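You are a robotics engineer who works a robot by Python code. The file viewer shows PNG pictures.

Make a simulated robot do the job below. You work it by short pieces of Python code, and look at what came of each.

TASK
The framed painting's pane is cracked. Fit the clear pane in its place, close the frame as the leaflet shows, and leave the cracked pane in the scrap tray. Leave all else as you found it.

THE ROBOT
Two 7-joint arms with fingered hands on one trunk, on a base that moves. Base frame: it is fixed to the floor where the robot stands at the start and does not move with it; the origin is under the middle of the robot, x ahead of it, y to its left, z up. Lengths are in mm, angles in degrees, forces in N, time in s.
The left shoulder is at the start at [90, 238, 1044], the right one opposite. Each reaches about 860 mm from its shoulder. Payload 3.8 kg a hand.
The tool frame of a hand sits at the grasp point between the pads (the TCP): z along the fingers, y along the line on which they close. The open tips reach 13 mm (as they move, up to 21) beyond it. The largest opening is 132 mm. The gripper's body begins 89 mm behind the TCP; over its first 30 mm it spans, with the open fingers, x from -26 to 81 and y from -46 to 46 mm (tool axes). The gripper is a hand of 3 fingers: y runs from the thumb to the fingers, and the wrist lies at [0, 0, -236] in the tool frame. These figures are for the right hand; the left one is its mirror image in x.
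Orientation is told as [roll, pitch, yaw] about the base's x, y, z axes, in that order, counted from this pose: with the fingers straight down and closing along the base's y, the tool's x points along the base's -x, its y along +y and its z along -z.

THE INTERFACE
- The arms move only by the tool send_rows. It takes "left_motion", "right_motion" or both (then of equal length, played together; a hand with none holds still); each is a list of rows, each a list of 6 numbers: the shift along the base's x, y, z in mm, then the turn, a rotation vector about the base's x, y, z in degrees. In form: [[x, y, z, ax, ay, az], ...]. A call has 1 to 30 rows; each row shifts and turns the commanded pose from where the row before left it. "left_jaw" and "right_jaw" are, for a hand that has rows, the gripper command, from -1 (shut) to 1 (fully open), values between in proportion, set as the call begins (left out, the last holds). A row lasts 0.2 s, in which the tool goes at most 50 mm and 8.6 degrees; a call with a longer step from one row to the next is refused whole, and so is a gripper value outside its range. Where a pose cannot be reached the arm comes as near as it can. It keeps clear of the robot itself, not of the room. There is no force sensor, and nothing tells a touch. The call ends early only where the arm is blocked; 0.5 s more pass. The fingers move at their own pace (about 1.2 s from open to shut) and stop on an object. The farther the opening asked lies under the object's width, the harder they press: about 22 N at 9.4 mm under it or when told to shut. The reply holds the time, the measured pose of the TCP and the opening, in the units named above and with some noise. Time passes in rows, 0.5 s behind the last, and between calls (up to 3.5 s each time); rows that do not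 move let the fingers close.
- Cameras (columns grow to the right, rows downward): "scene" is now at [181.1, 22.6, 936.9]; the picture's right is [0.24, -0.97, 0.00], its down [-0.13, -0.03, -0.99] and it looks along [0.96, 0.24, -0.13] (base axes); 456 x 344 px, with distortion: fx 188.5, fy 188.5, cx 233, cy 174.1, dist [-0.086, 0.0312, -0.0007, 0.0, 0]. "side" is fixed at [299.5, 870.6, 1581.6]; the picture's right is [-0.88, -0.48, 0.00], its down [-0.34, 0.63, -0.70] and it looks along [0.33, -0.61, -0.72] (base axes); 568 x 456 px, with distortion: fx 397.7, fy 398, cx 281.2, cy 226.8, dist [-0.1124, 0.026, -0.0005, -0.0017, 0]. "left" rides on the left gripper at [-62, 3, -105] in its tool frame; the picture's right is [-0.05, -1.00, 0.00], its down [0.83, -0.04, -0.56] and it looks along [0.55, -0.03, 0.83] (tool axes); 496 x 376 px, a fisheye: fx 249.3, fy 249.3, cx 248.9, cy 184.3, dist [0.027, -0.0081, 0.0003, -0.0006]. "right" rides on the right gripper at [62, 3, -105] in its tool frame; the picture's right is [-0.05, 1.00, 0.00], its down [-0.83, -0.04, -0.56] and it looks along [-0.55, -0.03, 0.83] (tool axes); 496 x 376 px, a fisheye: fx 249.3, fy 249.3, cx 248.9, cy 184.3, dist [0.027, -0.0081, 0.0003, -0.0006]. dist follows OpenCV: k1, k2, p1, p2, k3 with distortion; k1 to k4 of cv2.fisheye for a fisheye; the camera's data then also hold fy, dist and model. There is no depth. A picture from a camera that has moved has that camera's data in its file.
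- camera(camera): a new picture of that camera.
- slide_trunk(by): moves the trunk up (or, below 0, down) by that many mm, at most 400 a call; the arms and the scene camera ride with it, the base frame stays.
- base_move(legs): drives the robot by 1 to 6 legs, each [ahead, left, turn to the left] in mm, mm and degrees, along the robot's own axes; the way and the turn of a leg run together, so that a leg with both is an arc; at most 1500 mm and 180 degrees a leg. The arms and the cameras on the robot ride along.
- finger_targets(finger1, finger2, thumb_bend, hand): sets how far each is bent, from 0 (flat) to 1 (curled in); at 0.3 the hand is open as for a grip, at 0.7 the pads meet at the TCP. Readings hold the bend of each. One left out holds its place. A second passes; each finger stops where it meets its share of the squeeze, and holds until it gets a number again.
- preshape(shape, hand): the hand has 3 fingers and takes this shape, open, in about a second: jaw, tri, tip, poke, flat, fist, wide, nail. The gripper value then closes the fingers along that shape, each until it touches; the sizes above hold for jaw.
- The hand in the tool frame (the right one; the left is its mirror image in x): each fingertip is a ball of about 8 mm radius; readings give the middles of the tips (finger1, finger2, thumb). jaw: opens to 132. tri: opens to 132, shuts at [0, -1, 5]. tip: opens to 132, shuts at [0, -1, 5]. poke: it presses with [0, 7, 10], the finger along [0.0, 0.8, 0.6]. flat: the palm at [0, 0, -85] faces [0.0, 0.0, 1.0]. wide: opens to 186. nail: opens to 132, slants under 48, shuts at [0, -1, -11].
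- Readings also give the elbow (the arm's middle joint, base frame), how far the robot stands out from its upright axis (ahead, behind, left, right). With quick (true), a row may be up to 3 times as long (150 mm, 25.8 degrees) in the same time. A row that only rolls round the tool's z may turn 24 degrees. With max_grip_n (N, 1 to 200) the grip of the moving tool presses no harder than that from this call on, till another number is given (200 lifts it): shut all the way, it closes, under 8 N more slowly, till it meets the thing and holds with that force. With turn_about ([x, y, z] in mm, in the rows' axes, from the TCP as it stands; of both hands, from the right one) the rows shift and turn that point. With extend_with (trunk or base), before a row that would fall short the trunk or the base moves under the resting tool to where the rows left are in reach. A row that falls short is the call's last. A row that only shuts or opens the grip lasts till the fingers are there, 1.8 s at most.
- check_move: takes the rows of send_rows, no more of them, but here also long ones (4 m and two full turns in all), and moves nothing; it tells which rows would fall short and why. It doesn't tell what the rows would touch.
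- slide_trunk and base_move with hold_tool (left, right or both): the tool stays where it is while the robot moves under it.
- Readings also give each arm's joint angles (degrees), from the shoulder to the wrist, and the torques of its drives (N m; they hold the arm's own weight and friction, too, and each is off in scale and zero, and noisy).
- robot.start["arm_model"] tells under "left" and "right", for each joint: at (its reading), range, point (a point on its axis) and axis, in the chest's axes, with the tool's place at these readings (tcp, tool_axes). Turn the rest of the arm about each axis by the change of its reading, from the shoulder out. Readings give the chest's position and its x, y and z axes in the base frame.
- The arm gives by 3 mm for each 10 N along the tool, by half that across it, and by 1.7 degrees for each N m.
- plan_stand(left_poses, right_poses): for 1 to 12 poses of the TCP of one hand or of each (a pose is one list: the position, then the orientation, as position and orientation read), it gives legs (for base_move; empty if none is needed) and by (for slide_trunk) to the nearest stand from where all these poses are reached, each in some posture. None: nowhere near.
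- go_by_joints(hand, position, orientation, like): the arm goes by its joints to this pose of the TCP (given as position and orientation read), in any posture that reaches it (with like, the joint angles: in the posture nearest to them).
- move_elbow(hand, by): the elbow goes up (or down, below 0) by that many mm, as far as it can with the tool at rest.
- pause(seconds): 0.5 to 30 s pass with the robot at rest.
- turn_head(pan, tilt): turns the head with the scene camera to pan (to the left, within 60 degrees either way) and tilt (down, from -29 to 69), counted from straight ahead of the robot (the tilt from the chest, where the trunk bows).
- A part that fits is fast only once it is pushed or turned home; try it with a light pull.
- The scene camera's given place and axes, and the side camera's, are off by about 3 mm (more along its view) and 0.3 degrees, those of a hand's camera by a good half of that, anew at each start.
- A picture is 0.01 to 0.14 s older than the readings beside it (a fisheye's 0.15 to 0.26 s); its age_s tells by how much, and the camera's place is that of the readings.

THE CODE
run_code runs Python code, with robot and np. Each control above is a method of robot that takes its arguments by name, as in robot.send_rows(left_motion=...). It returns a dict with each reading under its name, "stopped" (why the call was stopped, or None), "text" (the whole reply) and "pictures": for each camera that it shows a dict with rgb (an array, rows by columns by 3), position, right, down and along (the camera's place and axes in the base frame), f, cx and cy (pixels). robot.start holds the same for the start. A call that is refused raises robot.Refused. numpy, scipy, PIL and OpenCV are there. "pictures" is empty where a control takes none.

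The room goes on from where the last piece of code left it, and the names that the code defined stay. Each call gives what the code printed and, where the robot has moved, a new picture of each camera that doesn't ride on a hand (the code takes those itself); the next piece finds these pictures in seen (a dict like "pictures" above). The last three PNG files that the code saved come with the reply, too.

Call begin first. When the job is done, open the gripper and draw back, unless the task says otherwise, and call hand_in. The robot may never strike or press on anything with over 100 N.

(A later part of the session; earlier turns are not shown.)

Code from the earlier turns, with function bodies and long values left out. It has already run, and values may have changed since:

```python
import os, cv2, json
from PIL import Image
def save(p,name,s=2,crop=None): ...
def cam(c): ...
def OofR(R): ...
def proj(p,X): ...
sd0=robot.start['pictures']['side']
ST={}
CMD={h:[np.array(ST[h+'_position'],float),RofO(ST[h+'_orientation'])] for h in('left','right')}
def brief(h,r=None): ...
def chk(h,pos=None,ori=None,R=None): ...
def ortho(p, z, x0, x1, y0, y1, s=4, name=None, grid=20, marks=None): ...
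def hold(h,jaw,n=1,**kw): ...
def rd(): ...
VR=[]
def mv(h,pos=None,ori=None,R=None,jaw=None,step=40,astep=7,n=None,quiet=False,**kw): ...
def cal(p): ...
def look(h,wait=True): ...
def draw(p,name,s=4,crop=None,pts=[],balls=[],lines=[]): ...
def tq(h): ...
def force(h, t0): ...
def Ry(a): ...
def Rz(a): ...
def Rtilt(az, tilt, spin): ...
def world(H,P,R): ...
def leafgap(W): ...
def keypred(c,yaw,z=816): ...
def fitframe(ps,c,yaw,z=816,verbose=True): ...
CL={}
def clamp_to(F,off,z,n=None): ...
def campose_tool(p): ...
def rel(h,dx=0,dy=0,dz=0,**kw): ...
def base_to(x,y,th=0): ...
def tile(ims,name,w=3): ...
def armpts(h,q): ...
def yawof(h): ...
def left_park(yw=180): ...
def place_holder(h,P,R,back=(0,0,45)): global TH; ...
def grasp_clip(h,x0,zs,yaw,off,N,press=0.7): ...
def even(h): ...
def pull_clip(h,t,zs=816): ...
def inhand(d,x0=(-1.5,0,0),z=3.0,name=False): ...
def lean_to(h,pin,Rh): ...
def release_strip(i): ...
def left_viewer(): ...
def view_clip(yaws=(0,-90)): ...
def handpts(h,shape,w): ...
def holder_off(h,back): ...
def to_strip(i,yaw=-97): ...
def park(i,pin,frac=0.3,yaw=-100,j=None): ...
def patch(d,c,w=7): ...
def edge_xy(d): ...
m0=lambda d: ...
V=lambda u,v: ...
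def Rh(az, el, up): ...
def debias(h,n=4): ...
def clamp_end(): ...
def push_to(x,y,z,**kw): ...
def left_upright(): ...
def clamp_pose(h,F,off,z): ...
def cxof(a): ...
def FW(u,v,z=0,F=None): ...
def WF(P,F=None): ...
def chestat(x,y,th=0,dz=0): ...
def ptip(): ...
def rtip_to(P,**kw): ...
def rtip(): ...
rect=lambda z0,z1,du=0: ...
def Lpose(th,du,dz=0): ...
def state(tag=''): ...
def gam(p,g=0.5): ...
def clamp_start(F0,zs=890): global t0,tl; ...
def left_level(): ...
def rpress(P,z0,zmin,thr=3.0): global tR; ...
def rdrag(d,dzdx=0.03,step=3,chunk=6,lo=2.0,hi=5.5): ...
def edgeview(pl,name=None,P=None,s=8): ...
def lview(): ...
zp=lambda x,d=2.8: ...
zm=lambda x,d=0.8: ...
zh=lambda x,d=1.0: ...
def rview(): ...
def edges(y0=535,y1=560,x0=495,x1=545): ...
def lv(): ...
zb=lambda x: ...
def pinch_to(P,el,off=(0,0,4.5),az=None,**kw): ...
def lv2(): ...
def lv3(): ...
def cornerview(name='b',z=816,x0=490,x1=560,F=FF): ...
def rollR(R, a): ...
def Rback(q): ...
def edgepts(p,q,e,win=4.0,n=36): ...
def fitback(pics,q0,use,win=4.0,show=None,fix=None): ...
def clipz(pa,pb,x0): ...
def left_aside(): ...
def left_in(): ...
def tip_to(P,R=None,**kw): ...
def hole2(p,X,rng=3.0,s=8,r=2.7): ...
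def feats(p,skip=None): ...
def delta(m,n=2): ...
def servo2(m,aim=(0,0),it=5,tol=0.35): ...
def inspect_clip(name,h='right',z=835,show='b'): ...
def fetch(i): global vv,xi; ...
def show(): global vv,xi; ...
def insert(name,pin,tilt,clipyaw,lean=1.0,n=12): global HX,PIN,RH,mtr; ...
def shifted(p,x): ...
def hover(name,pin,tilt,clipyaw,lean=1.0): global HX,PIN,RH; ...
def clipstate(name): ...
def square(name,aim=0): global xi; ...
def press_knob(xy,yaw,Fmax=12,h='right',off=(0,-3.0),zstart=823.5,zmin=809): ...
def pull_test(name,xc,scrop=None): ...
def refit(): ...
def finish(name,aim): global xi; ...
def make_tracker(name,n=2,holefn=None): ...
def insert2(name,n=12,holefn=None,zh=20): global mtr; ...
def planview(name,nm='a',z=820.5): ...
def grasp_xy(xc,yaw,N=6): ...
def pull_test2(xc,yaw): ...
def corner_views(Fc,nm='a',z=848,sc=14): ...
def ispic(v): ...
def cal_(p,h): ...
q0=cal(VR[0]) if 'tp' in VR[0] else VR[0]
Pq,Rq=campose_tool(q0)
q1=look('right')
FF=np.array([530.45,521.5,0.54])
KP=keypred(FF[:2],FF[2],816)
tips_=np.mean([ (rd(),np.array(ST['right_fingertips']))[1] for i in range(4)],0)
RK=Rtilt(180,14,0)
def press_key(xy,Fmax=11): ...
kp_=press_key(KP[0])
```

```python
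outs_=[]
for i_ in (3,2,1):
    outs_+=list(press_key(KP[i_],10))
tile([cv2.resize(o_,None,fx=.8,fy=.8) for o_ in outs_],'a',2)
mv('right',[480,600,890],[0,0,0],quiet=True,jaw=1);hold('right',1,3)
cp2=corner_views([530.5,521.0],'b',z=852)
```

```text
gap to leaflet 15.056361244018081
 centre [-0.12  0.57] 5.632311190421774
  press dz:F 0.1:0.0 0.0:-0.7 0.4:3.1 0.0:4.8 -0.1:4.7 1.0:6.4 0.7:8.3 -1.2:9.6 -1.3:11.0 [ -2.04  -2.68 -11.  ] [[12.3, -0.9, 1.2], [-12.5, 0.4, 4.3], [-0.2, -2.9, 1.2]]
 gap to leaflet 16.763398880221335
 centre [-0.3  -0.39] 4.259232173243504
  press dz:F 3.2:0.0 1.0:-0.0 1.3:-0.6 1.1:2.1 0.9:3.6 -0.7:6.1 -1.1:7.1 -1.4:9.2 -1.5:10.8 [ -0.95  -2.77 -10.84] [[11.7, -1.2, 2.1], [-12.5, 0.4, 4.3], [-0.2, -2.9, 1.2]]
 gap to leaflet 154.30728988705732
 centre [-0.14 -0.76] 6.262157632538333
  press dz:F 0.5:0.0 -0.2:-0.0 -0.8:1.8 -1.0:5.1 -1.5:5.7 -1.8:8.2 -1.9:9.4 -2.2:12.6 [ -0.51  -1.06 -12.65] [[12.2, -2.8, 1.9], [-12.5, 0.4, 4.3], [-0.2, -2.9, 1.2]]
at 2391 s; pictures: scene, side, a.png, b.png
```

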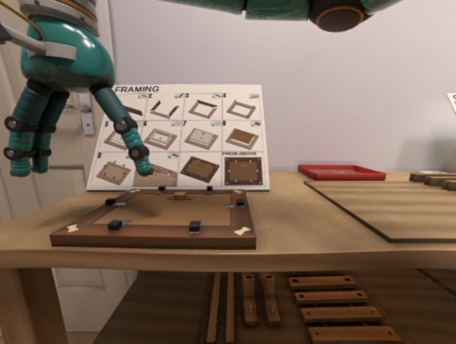

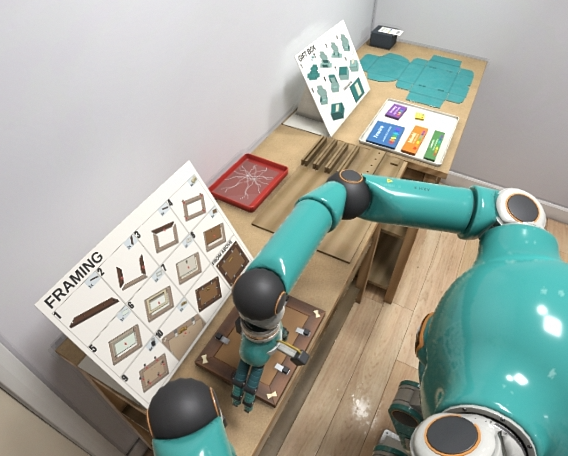

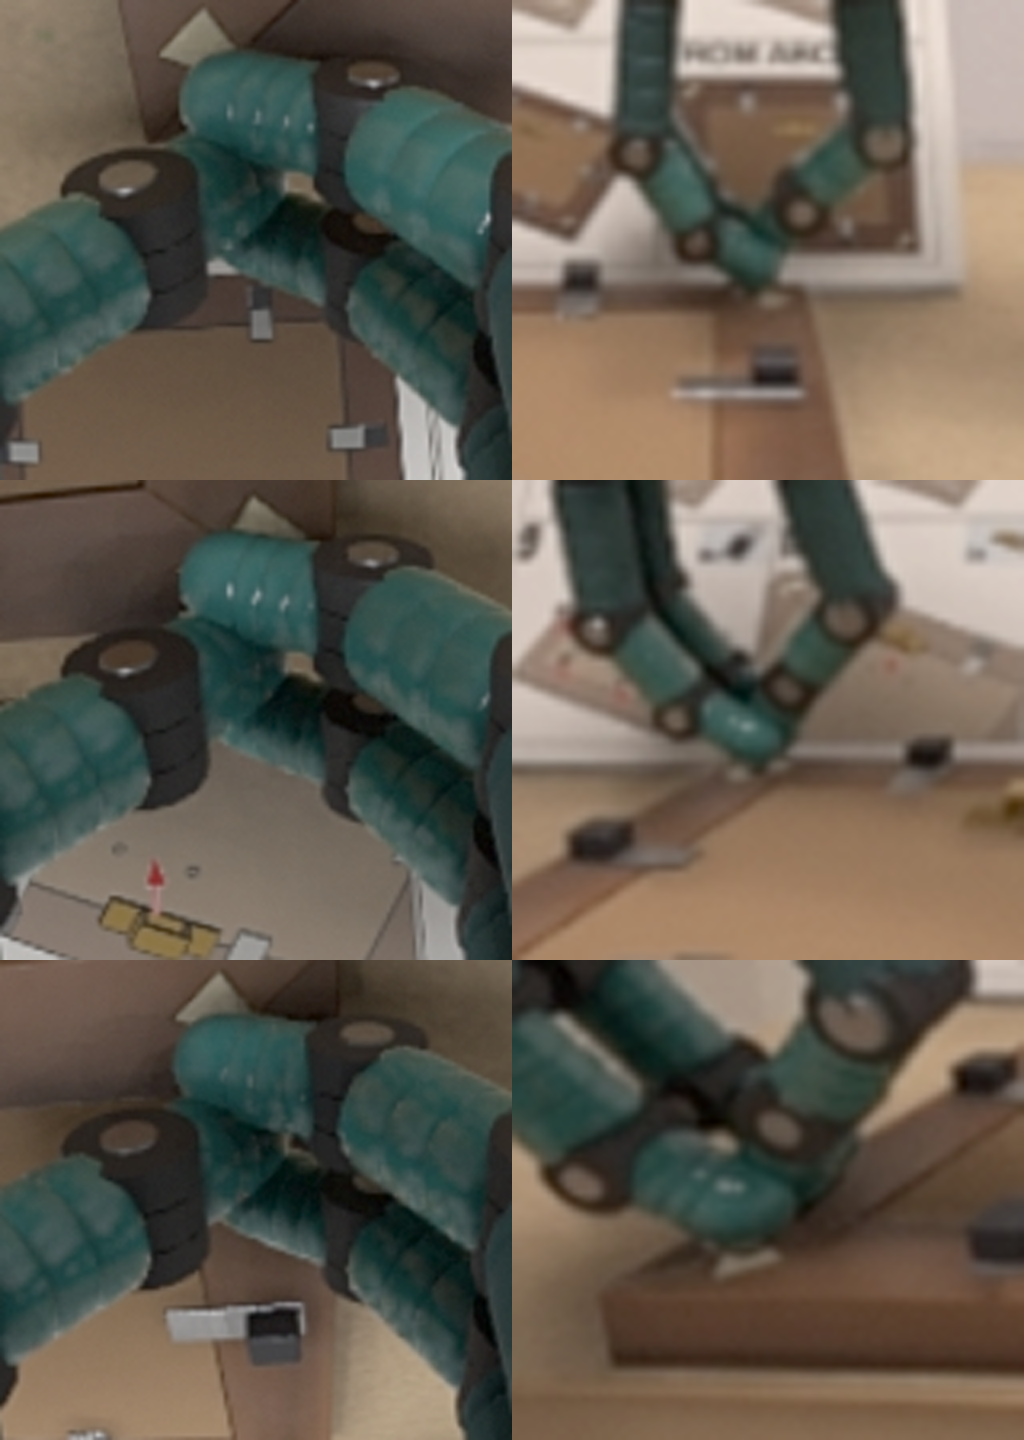

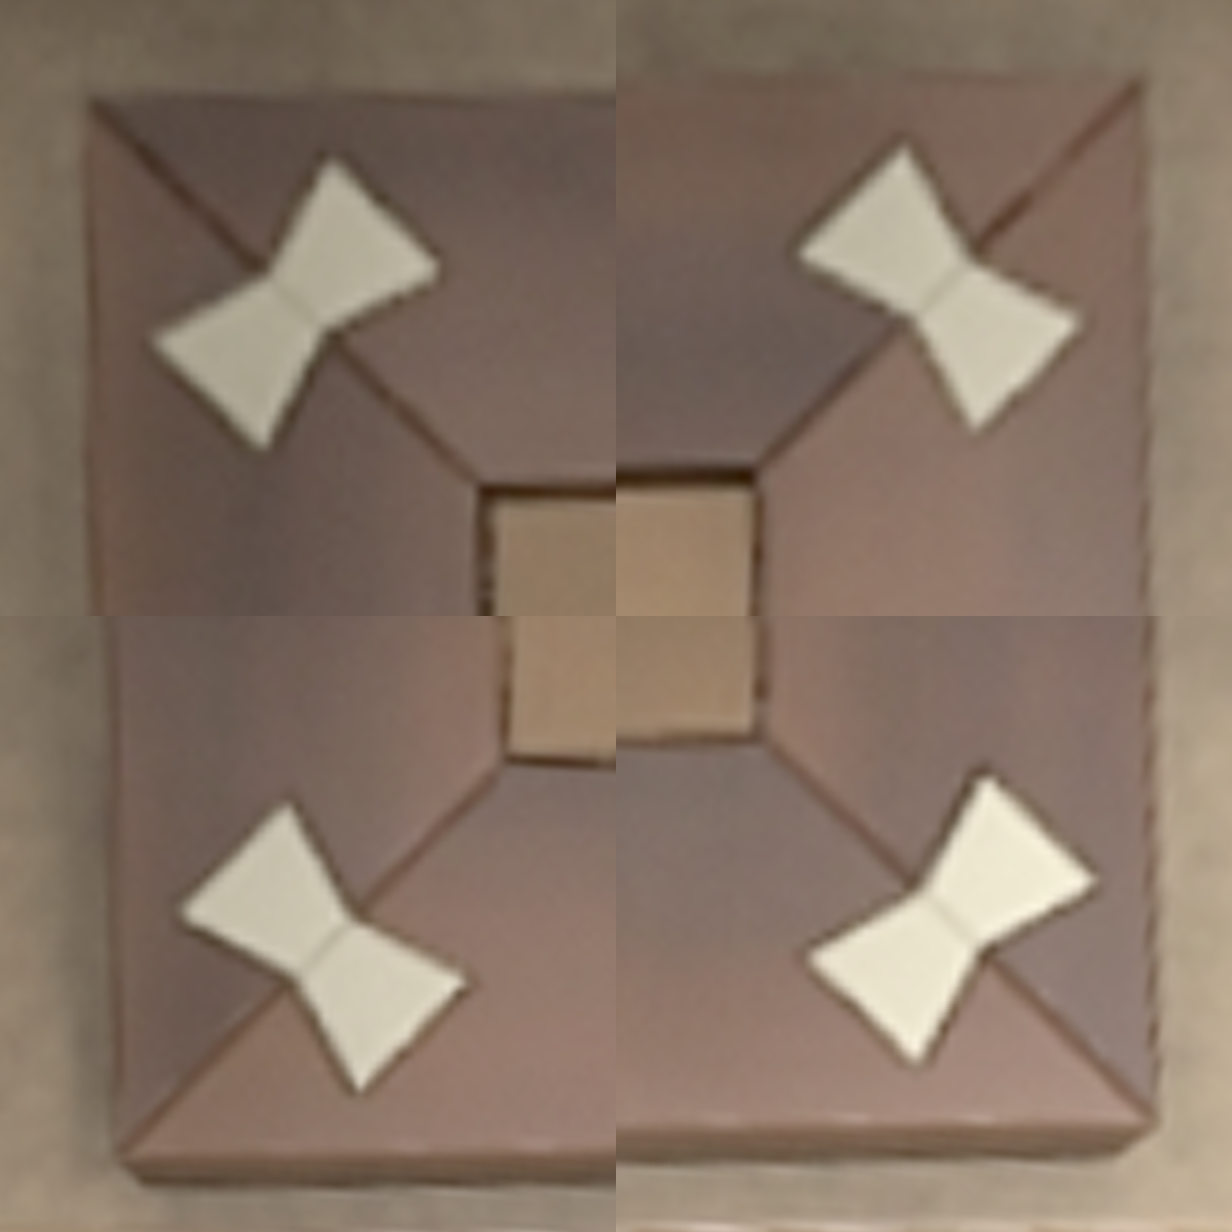

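```python
mv('right',[500,480,905],[0,0,0],quiet=True)
q1=look('right');Fn=fitframe([q1],[530,521],0.5)
mv('right',[515,375,915],[0,0,95],astep=8,jaw=0.5,quiet=True)
mv('left',[510,670,925],[0,0,85],quiet=True)
F0_=np.array([Fn[0],Fn[1],0.3])
for h_ in('left','right'):
    P_,R_=clamp_pose(h_,F0_,8,890);mv(h_,P_,R=R_,jaw=0.5,quiet=True,astep=8);debias(h_);mv(h_,P_)
CL.update(F=np.array(F0_,float),off=8,z=890)
clamp_to(F0_,7,832,n=4);brief('left');brief('right')
dl_,dr_=look('left'),look('right')
for q in (dl_,dr_): print(campose_tool(q)[0])
tile([draw(gam(q,.7),None,2) for q in(dl_,dr_)],'a',2)
```

```text
frame [530.72 520.97   0.52] n 3 res [-0.1 -0.  -0.   0.1  0.2 -0. ]
left bias [-0.13 -0.69  0.2 ]
left pos [530.1, 661.8, 890.0] ori [-0.1, 0.0, 84.7] w 99.1 err [0.12 0.33 0.  ] stop None
right bias [-0.16  0.25 -2.62]
right pos [531.5, 379.9, 891.2] ori [-0.1, 0.1, 95.4] w 98.3 err [ 0.04 -0.57  1.2 ] stop None
left pos [529.6, 660.8, 832.7] ori [0.0, 0.0, 84.7] w 99.1 err [-0.39  0.33  0.7 ] stop None
right pos [532.6, 380.2, 832.6] ori [-0.1, 0.1, 95.4] w 98.3 err [ 1.15 -1.27  0.6 ] stop None
[530.7  660.56 833.28]
[531.24 380.37 832.64]
at 2407 s; pictures: scene, side, a.png
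```

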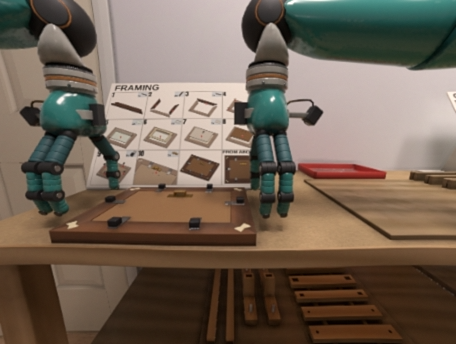

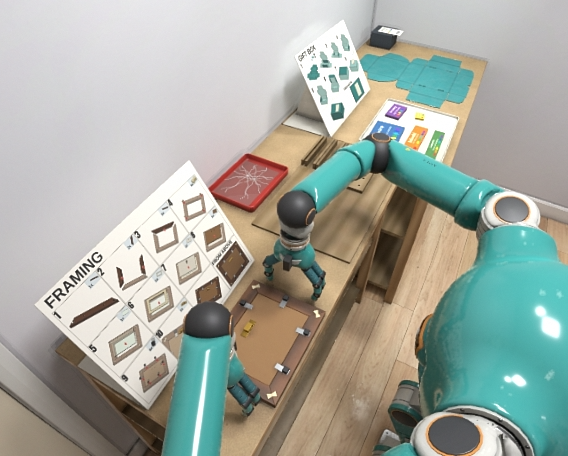

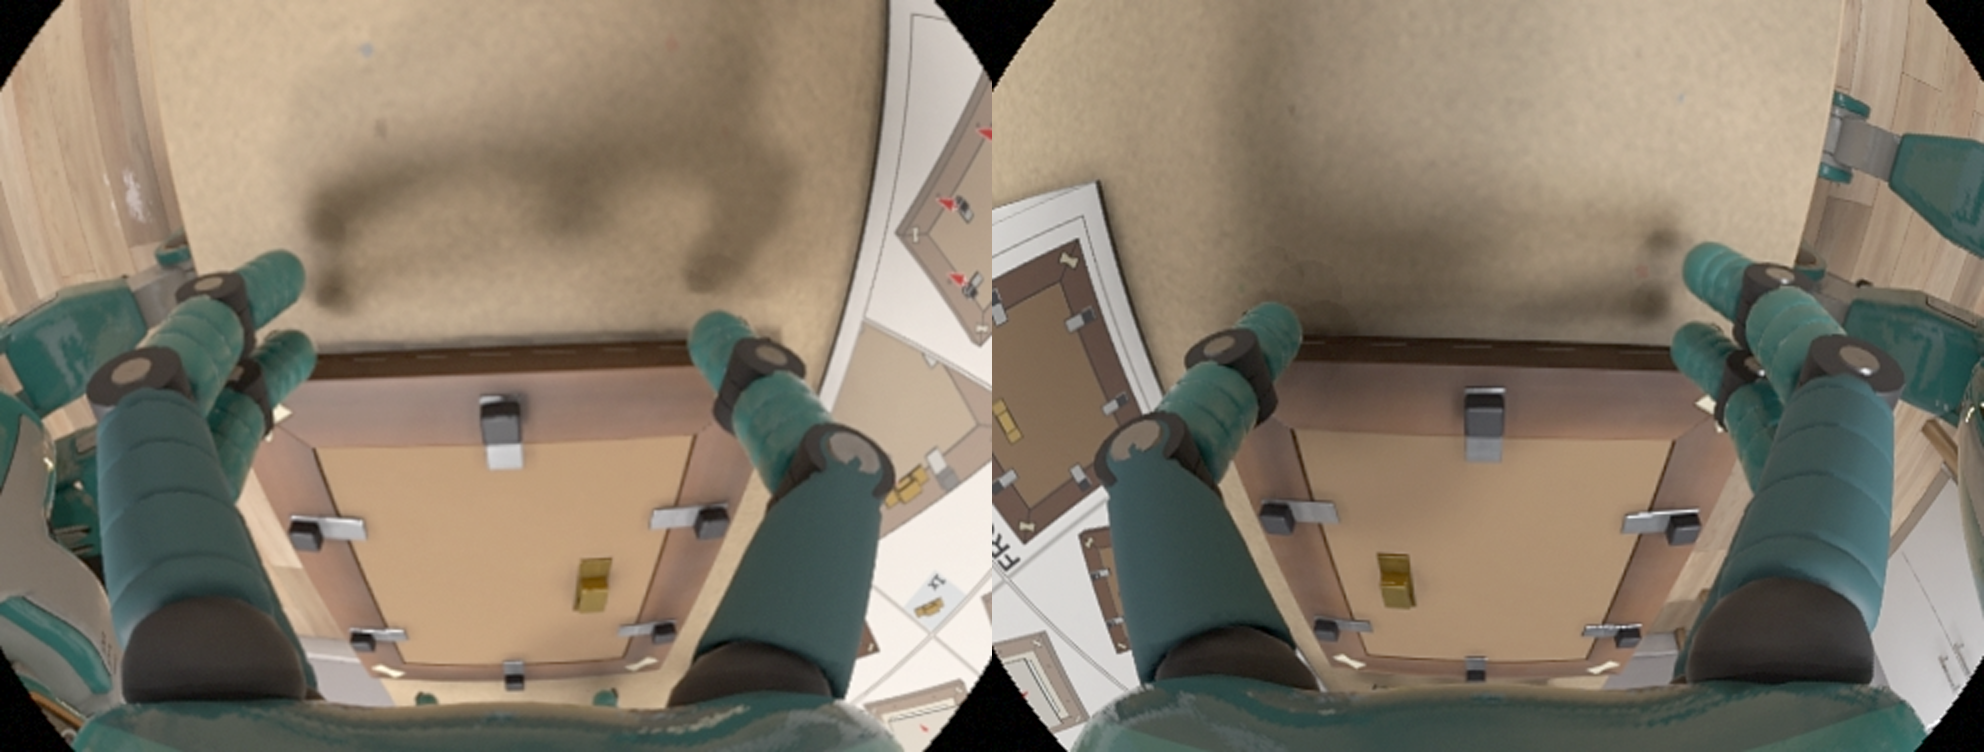

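```python
clamp_to(F0_,7,817,n=3);clamp_to(F0_,4,817,n=1)
tl=tq('left');t0=tq('right');vv=Rz(F0_[2])@[0,1,0]
for off in(2,1,0,-1,-2,-2.8,-3.6,-4.3,-5):
    clamp_to(F0_,off,817);fl,fr=force('left',tl),force('right',t0);print(off,ST['left_position'],ST['right_position'],fl,fr)
    if (fr-fl)@vv>9: break
clamp_to(F0_,-1,817);clamp_to(F0_,1,817);clamp_to(F0_,7,817);clamp_to(F0_,8,900,n=5)
mv('left',[450,800,930],[0,0,85],quiet=True)
mv('right',[530,410,905],[0,0,0],astep=8,quiet=True)
hold('right',1,2)
cp3=corner_views([530.5,521.0],z=852)
mv('right',Pq,R=Rq,quiet=True)
q1=look('right')
Image.fromarray(np.vstack([ortho(gam(q,.7),816,425,635,390,650,4.2,None,0) for q in(q0,q1)])).save('b.png')
for q in(q0,q1): fitframe([q],[530,521],0.3)
```

```text
2 [529.8, 656.8, 817.5] [531.6, 386.2, 817.6] [ 0.29 -1.29 -0.95] [ 0.59  1.69 -0.74]
1 [530.2, 655.1, 817.6] [531.8, 386.5, 817.6] [ 0.22 -1.37 -1.31] [ 0.24  1.77 -0.65]
0 [530.5, 654.6, 817.6] [531.8, 386.6, 817.6] [ 0.27 -1.5  -0.93] [-0.17  1.19 -0.41]
-1 [530.4, 653.4, 816.6] [530.9, 388.4, 816.5] [ 0.49 -2.8  -0.8 ] [ 0.23  2.32 -0.63]
-2 [530.9, 652.4, 817.6] [531.0, 388.9, 816.4] [ 0.35 -4.05 -0.59] [ 0.13  3.26 -0.38]
-2.8 [530.9, 652.2, 817.7] [532.5, 390.3, 817.7] [-0.27 -4.06 -0.75] [ 0.91  4.66 -0.59]
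-3.6 [530.0, 651.0, 816.4] [532.4, 390.4, 817.7] [-0.51 -6.35 -0.8 ] [-0.06  4.94 -0.51]
frame [528.9  521.5   -0.06] n 4 res [-0.  -0.   0.2 -0.  -0.2 -0.3 -0.   0.3]
frame [530.85 520.48   0.55] n 4 res [ 0.5  0.5  0.6 -0.5 -0.6 -0.7 -0.5  0.6]
at 2435 s; pictures: scene, side, a.png, b.png
```

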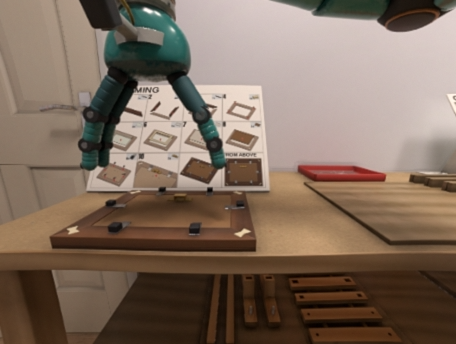

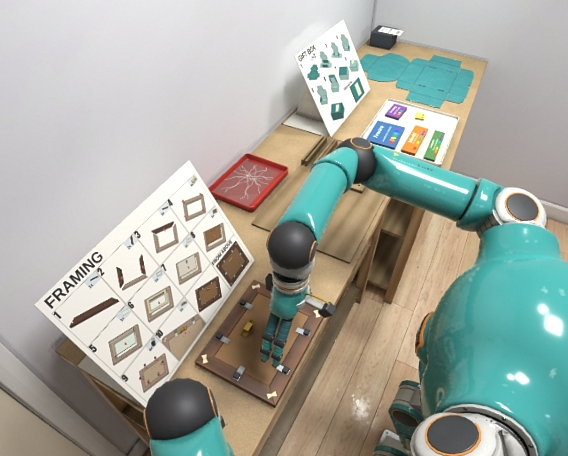

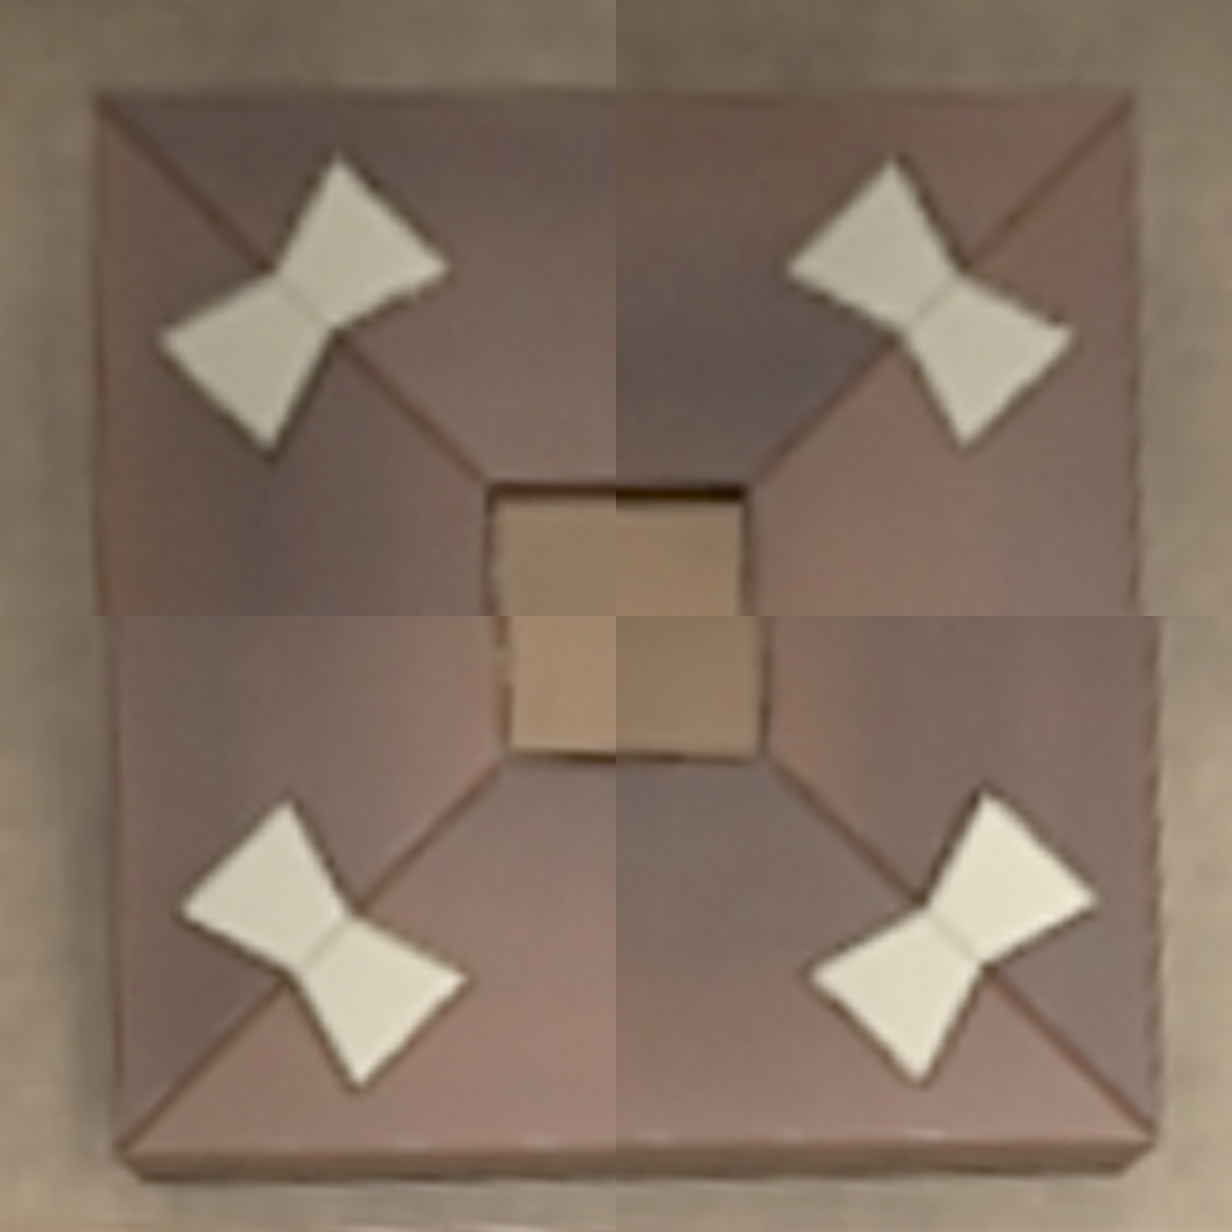

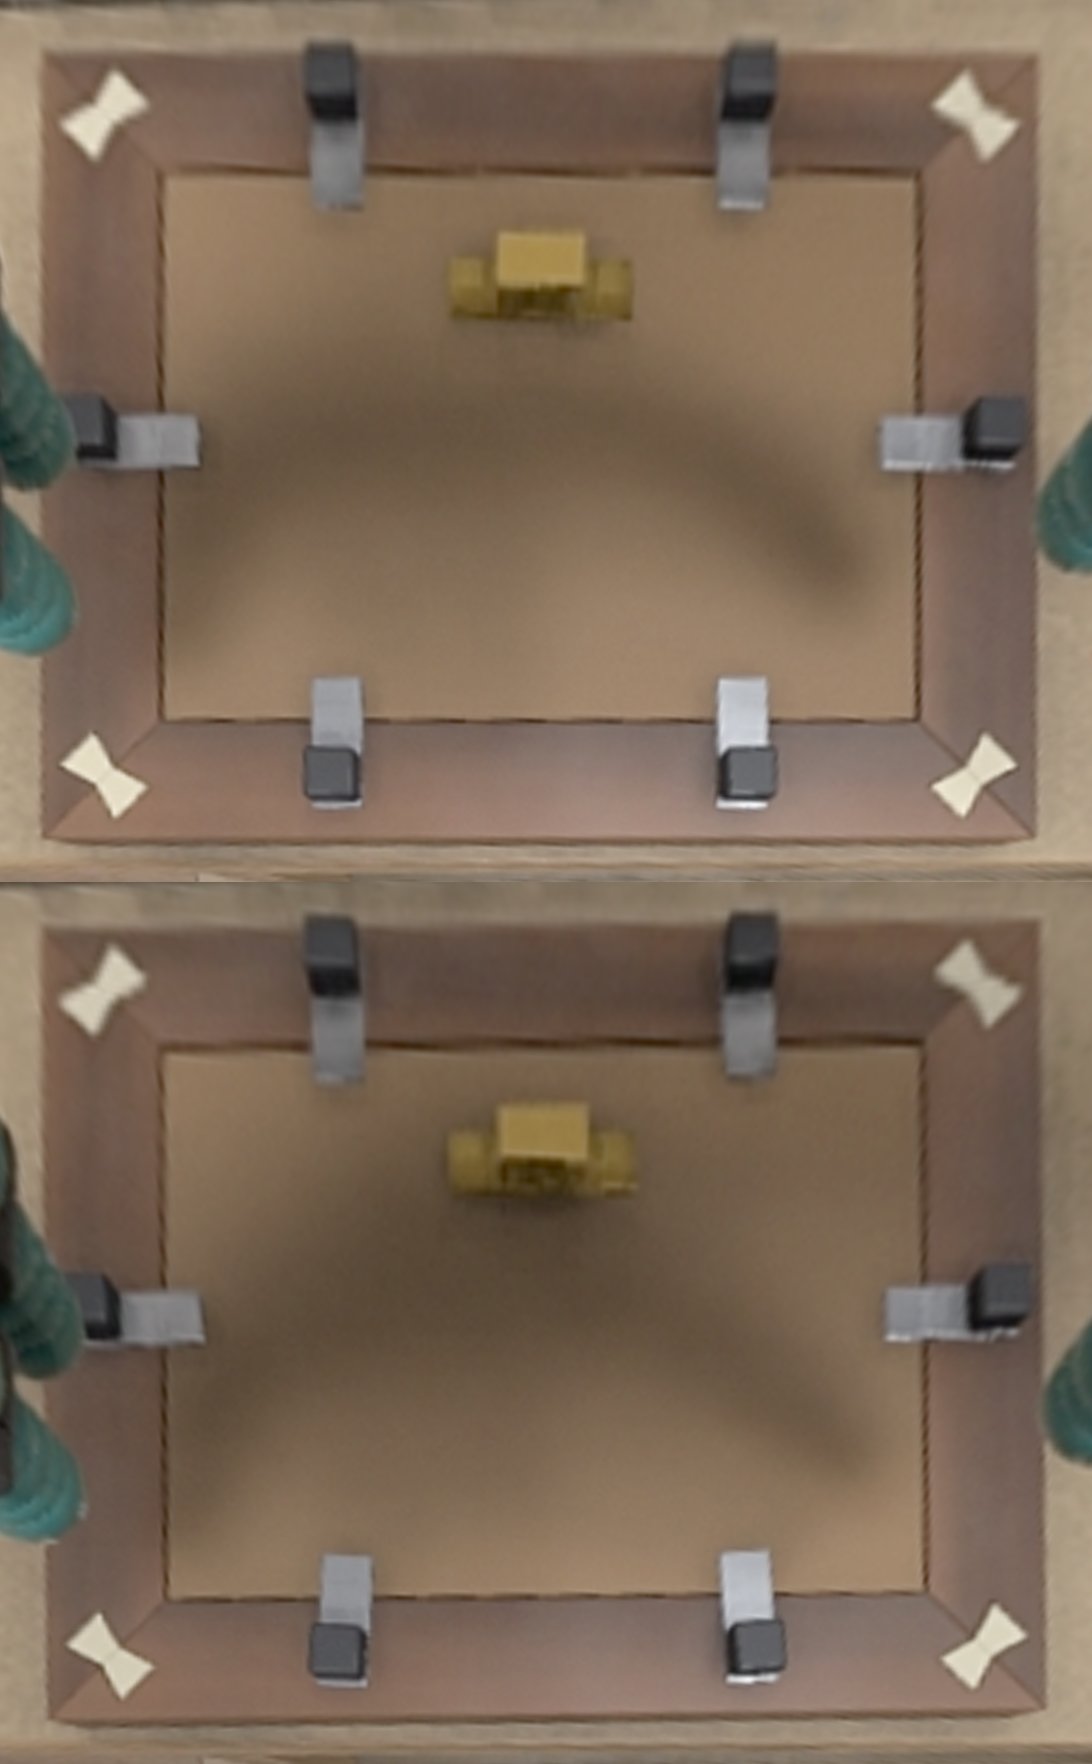

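```python
q5=cal(VR[5]);P5,R5=campose_tool(q5);print(P5,OofR(R5))
r_=chk('right',P5,R=R5)
if 'every row is in reach' in r_['text']:
    mv('right',P5,R=R5,quiet=True)
    q6=look('right');F6=fitframe([q6],[530,521],0.5);F5=fitframe([q5],[529,521],0)
    Image.fromarray(np.vstack([ortho(gam(q,.7),816,Fq[0]-104,Fq[0]+112,Fq[1]-130,Fq[1]+130,4.2,None,0) for q,Fq in((q5,F5),(q6,F6))])).save('a.png')
hold('left',1,2)
mv('right',[430,330,960],[0,0,0],quiet=True,jaw=1)
mv('left',[430,760,960],[0,0,100],quiet=True,jaw=1)
brief('left');brief('right')
save(gam(cam('scene'),.7),'b',6,(35,160,330,270))
```

```text
[429.79 519.46 880.72] [  0.2  -14.9   -0.18]
every row is in reach
right fingertips at the last pose, as now bent (base frame): [[420.0, 593.0, 872.0], [444.0, 592.0, 878.0], [431.0, 443.0, 876.0]]
frame [530.11 520.     0.37] n 3 res [-0.4  0.1 -0.1  0.2  0.5 -0.3]
frame [528.68 520.49  -0.13] n 3 res [-0.2 -0.   0.  -0.1  0.1  0.1]
left pos [429.6, 759.7, 960.9] ori [0.1, -0.2, 99.8] w 131.9 err [-0.4 -0.3  0.9] stop None
right pos [430.5, 328.4, 959.5] ori [-0.2, 0.0, 0.1] w 132.0 err [ 0.5 -1.6 -0.5] stop None
at 2440 s; pictures: scene, side, a.png, b.png
```

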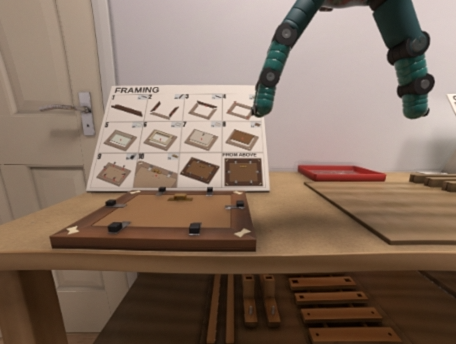

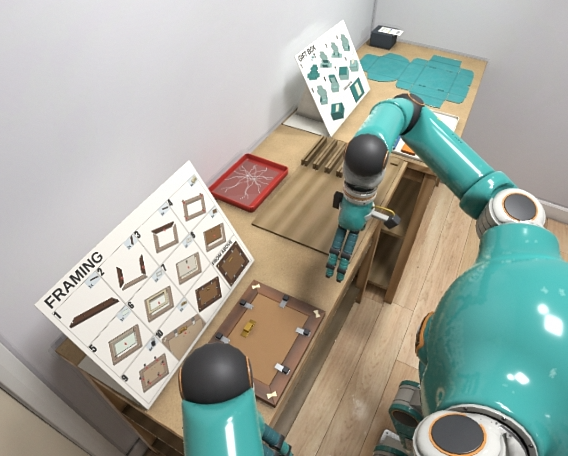

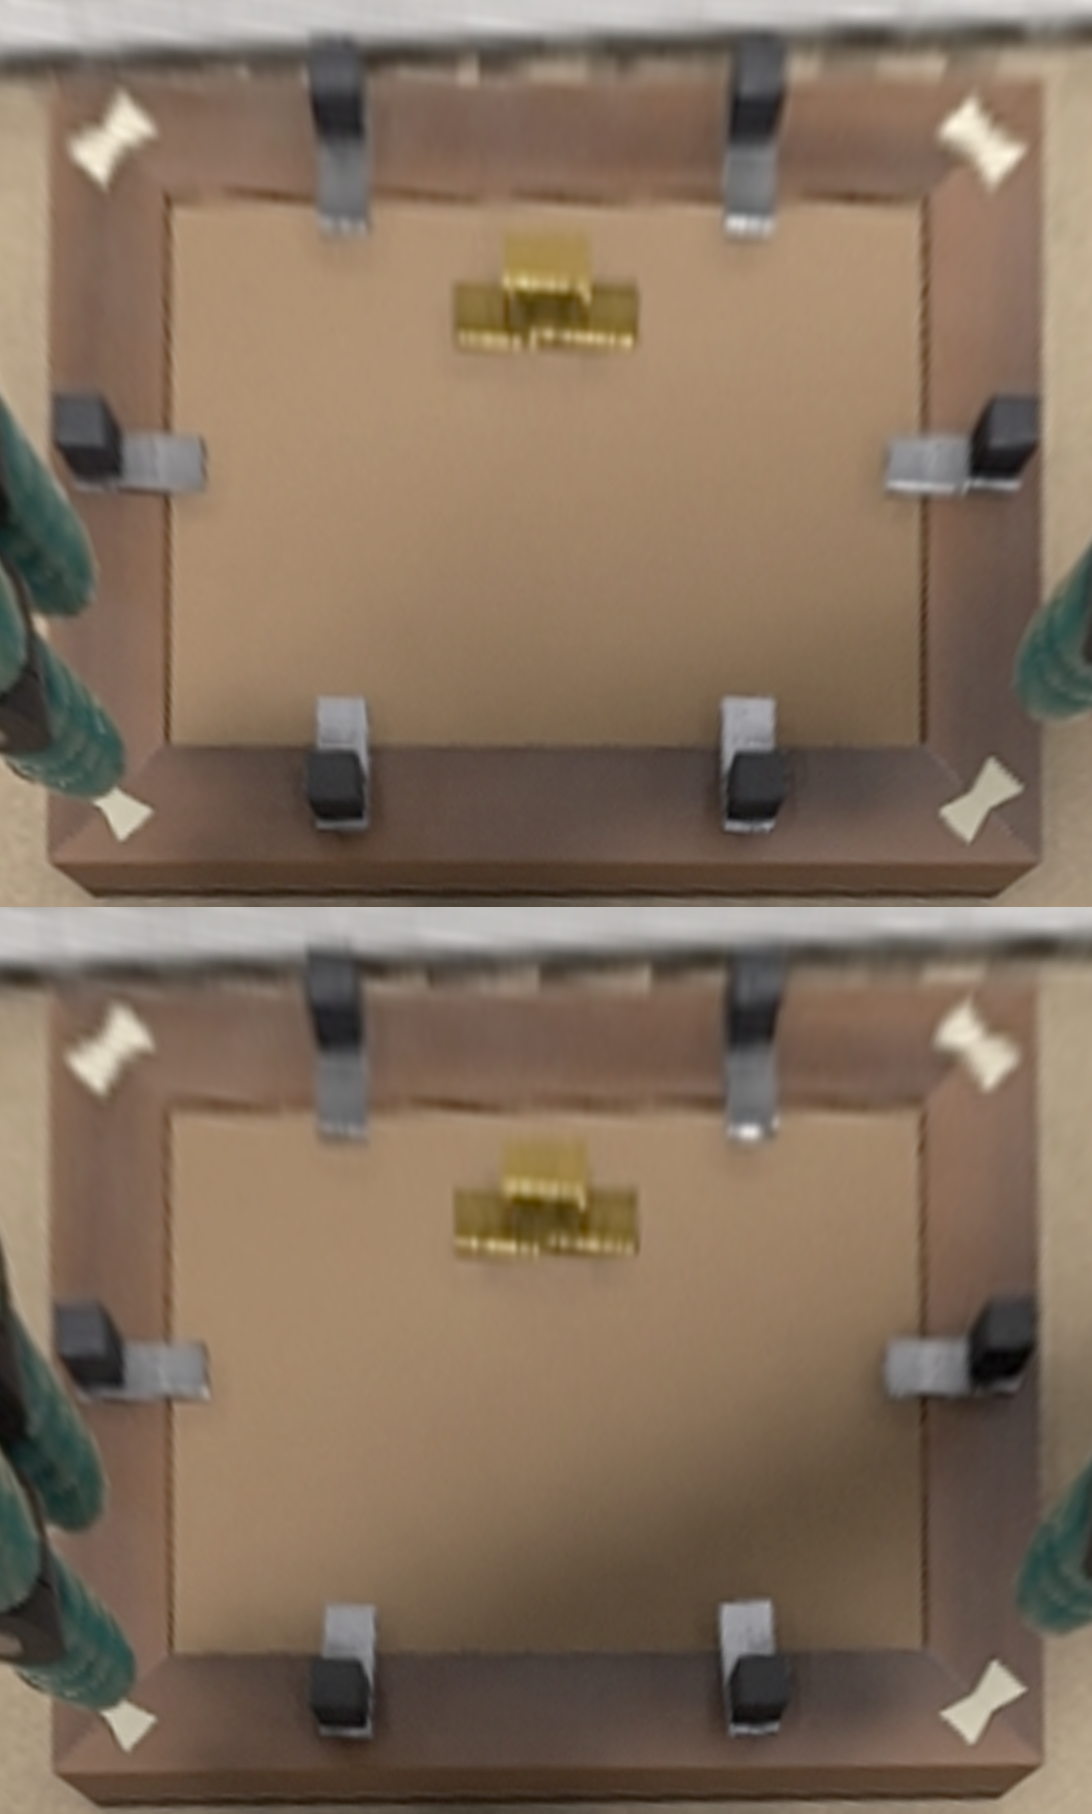

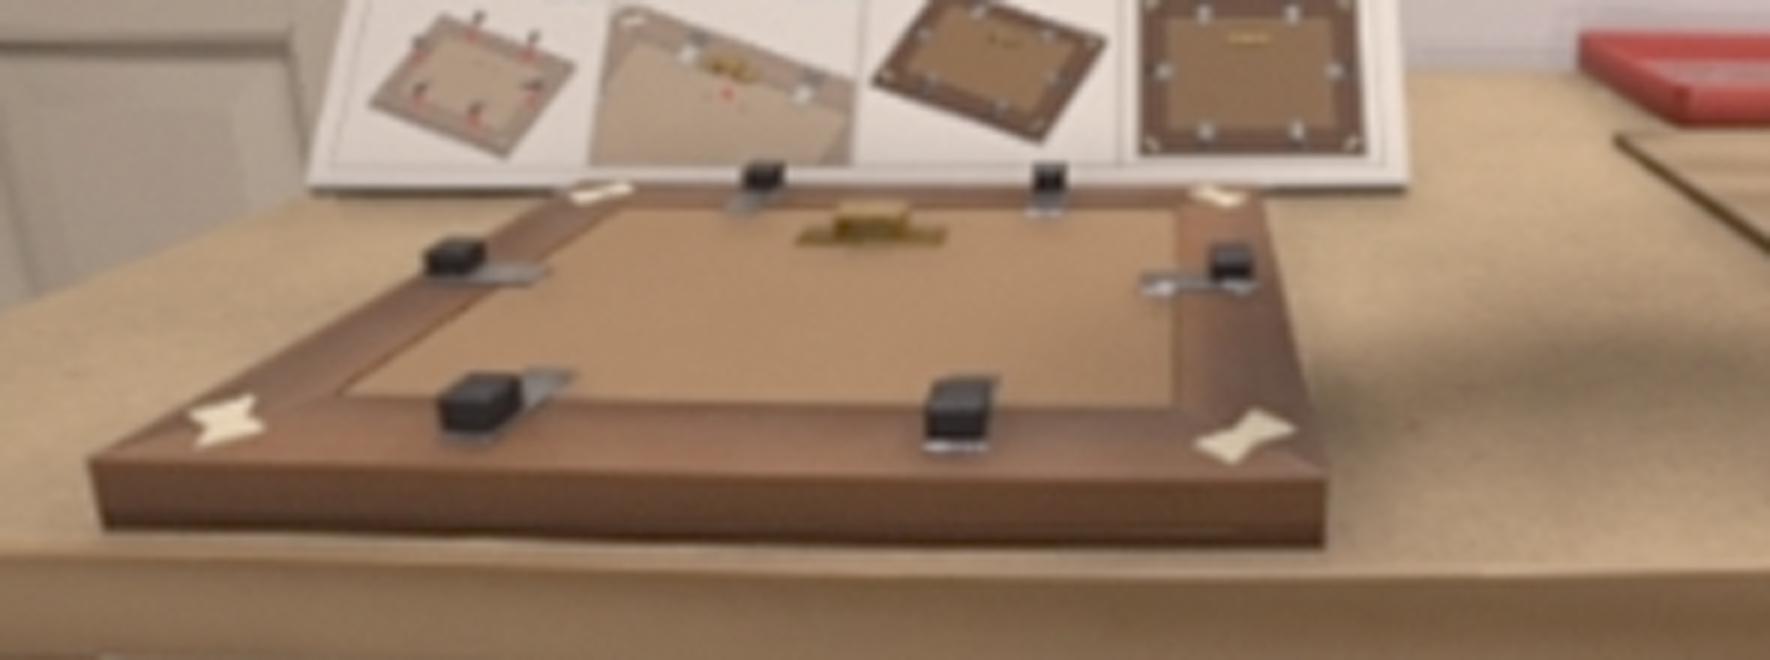

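```python
base_to(-44,450,0)
print(ST['robot x, y, heading'],ST['left_position'],ST['right_position'],ST['left_width'],ST['right_width'],ST.get('stopped'))
sE=cam('side')
tile([draw(q,None,2,(20,10,500,420)) for q in(sd0,sE)],'a',2)
save(sE,'b',8,(190,130,360,260))
```

```text
[-42.2, 449.1, 0.4] None []
[-42.2, 449.1, 0.4] [321.5, 776.9, 960.0] [321.2, 343.5, 958.5] 131.9 132.0 None
at 2442 s; pictures: scene, side, a.png, b.png
```

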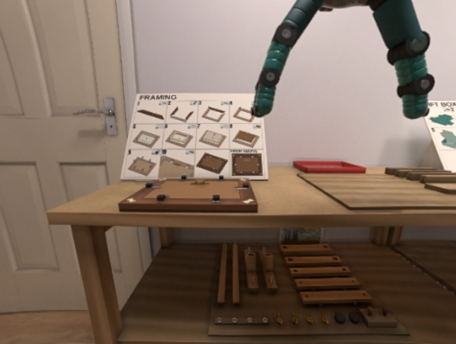

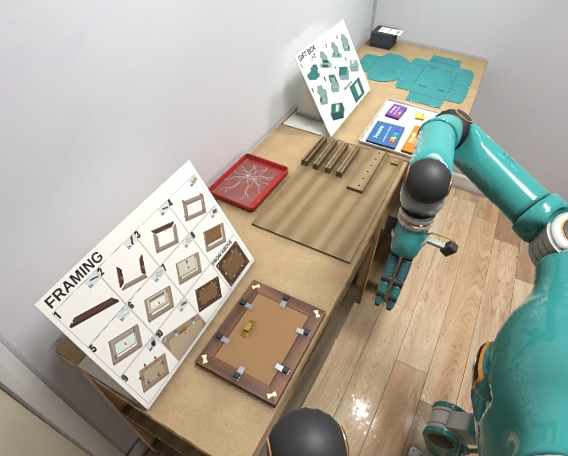

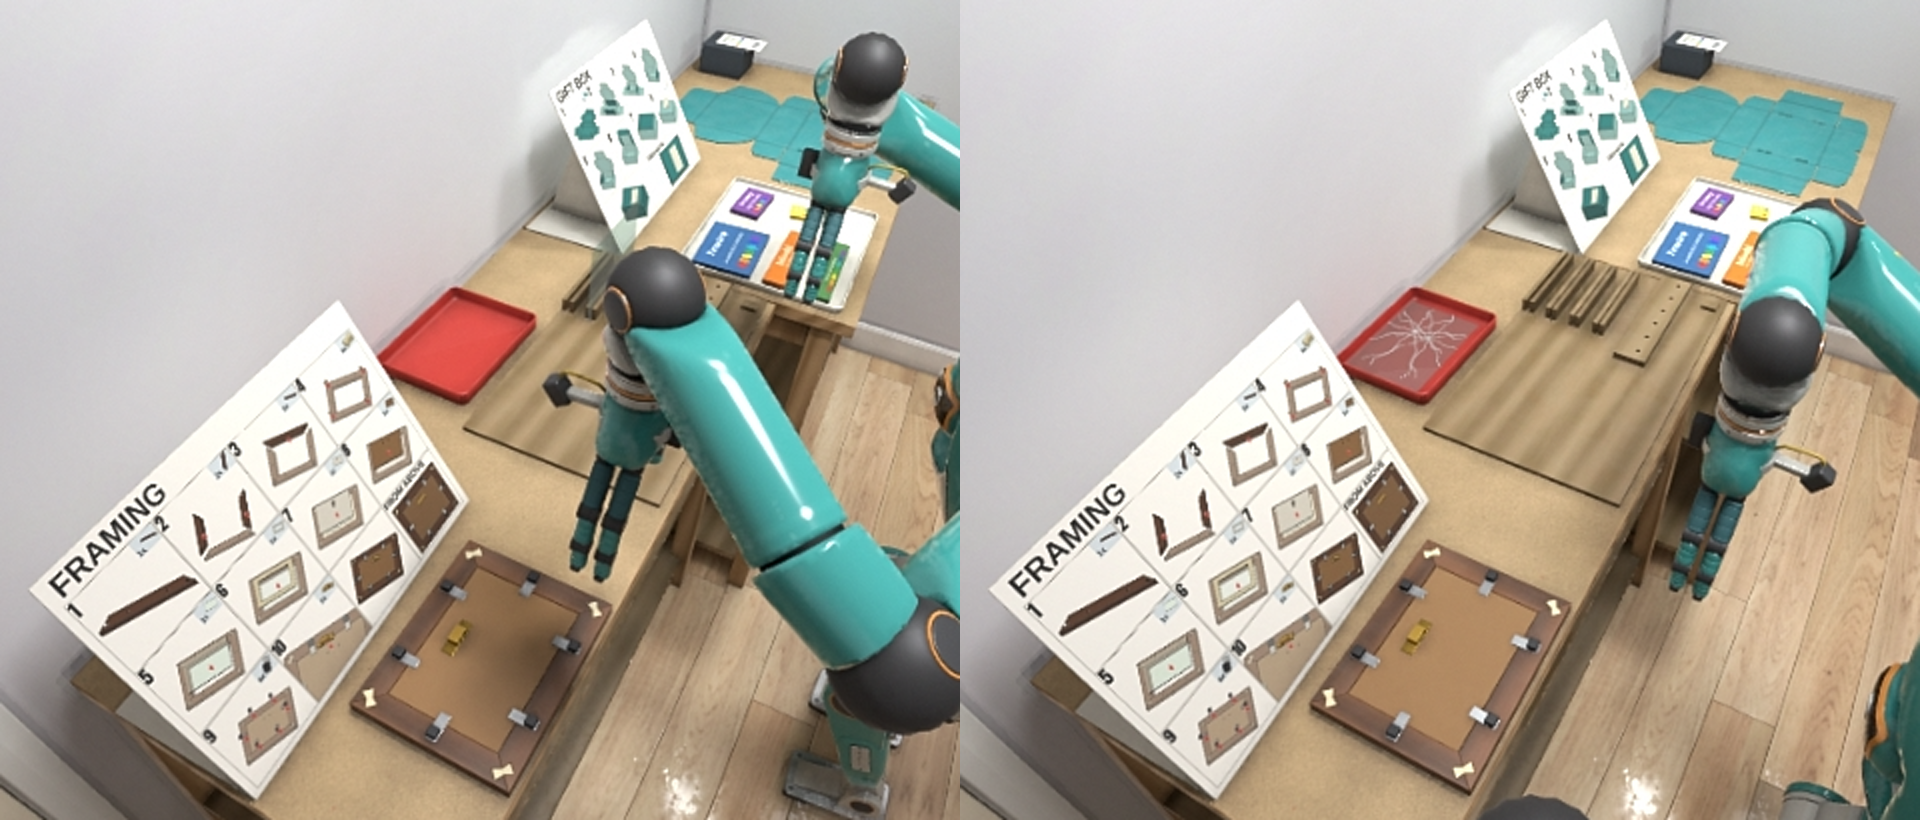

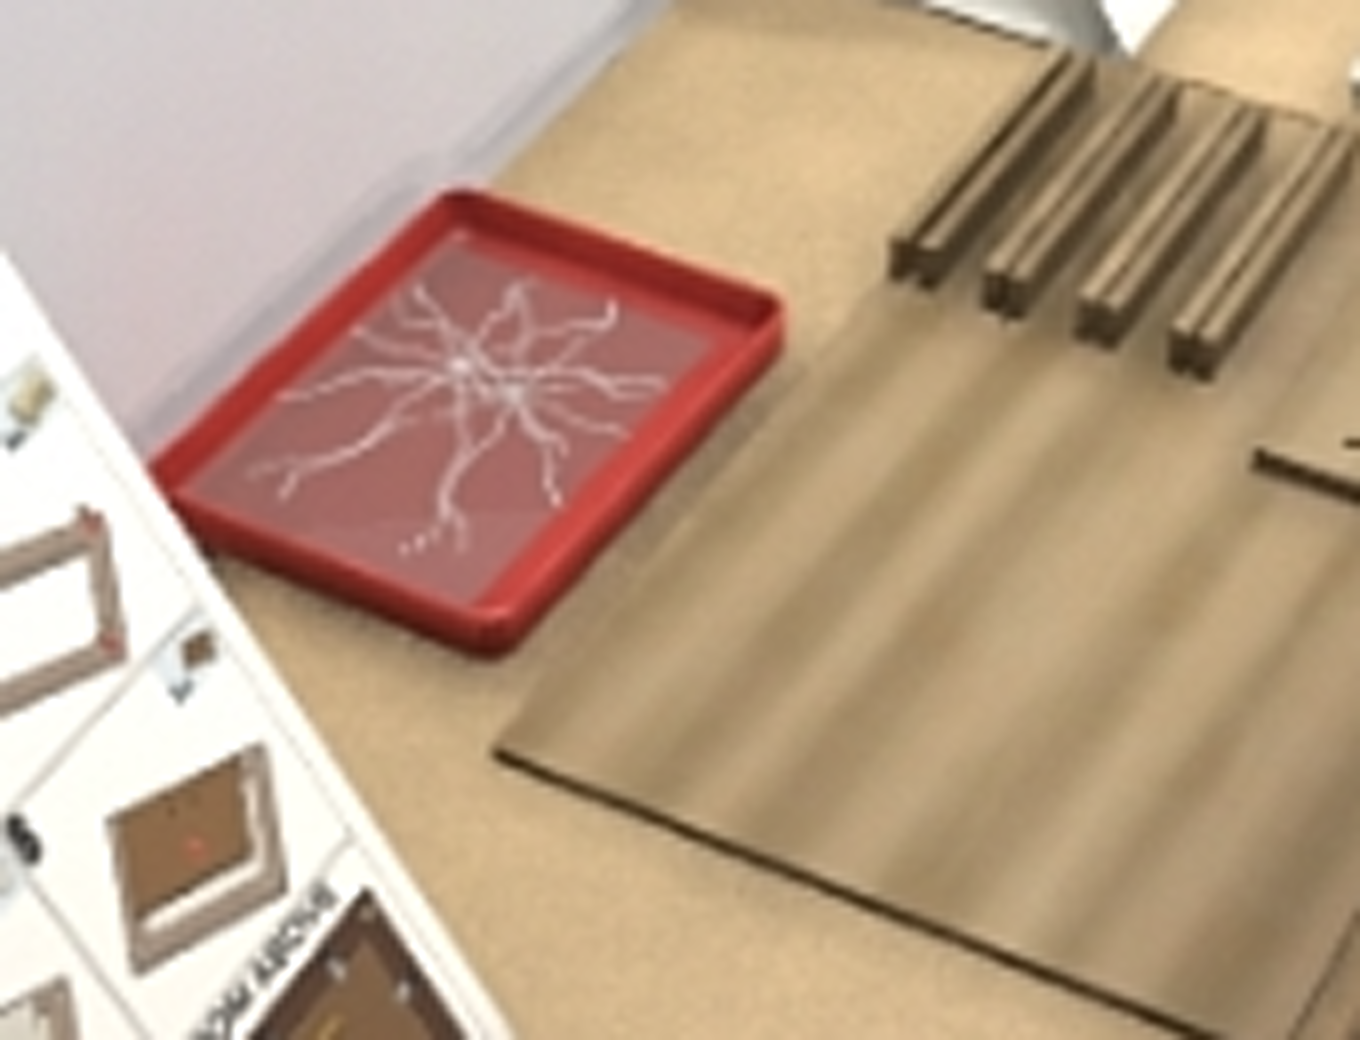

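Request:
hand_in()

```text
Handed in.
```

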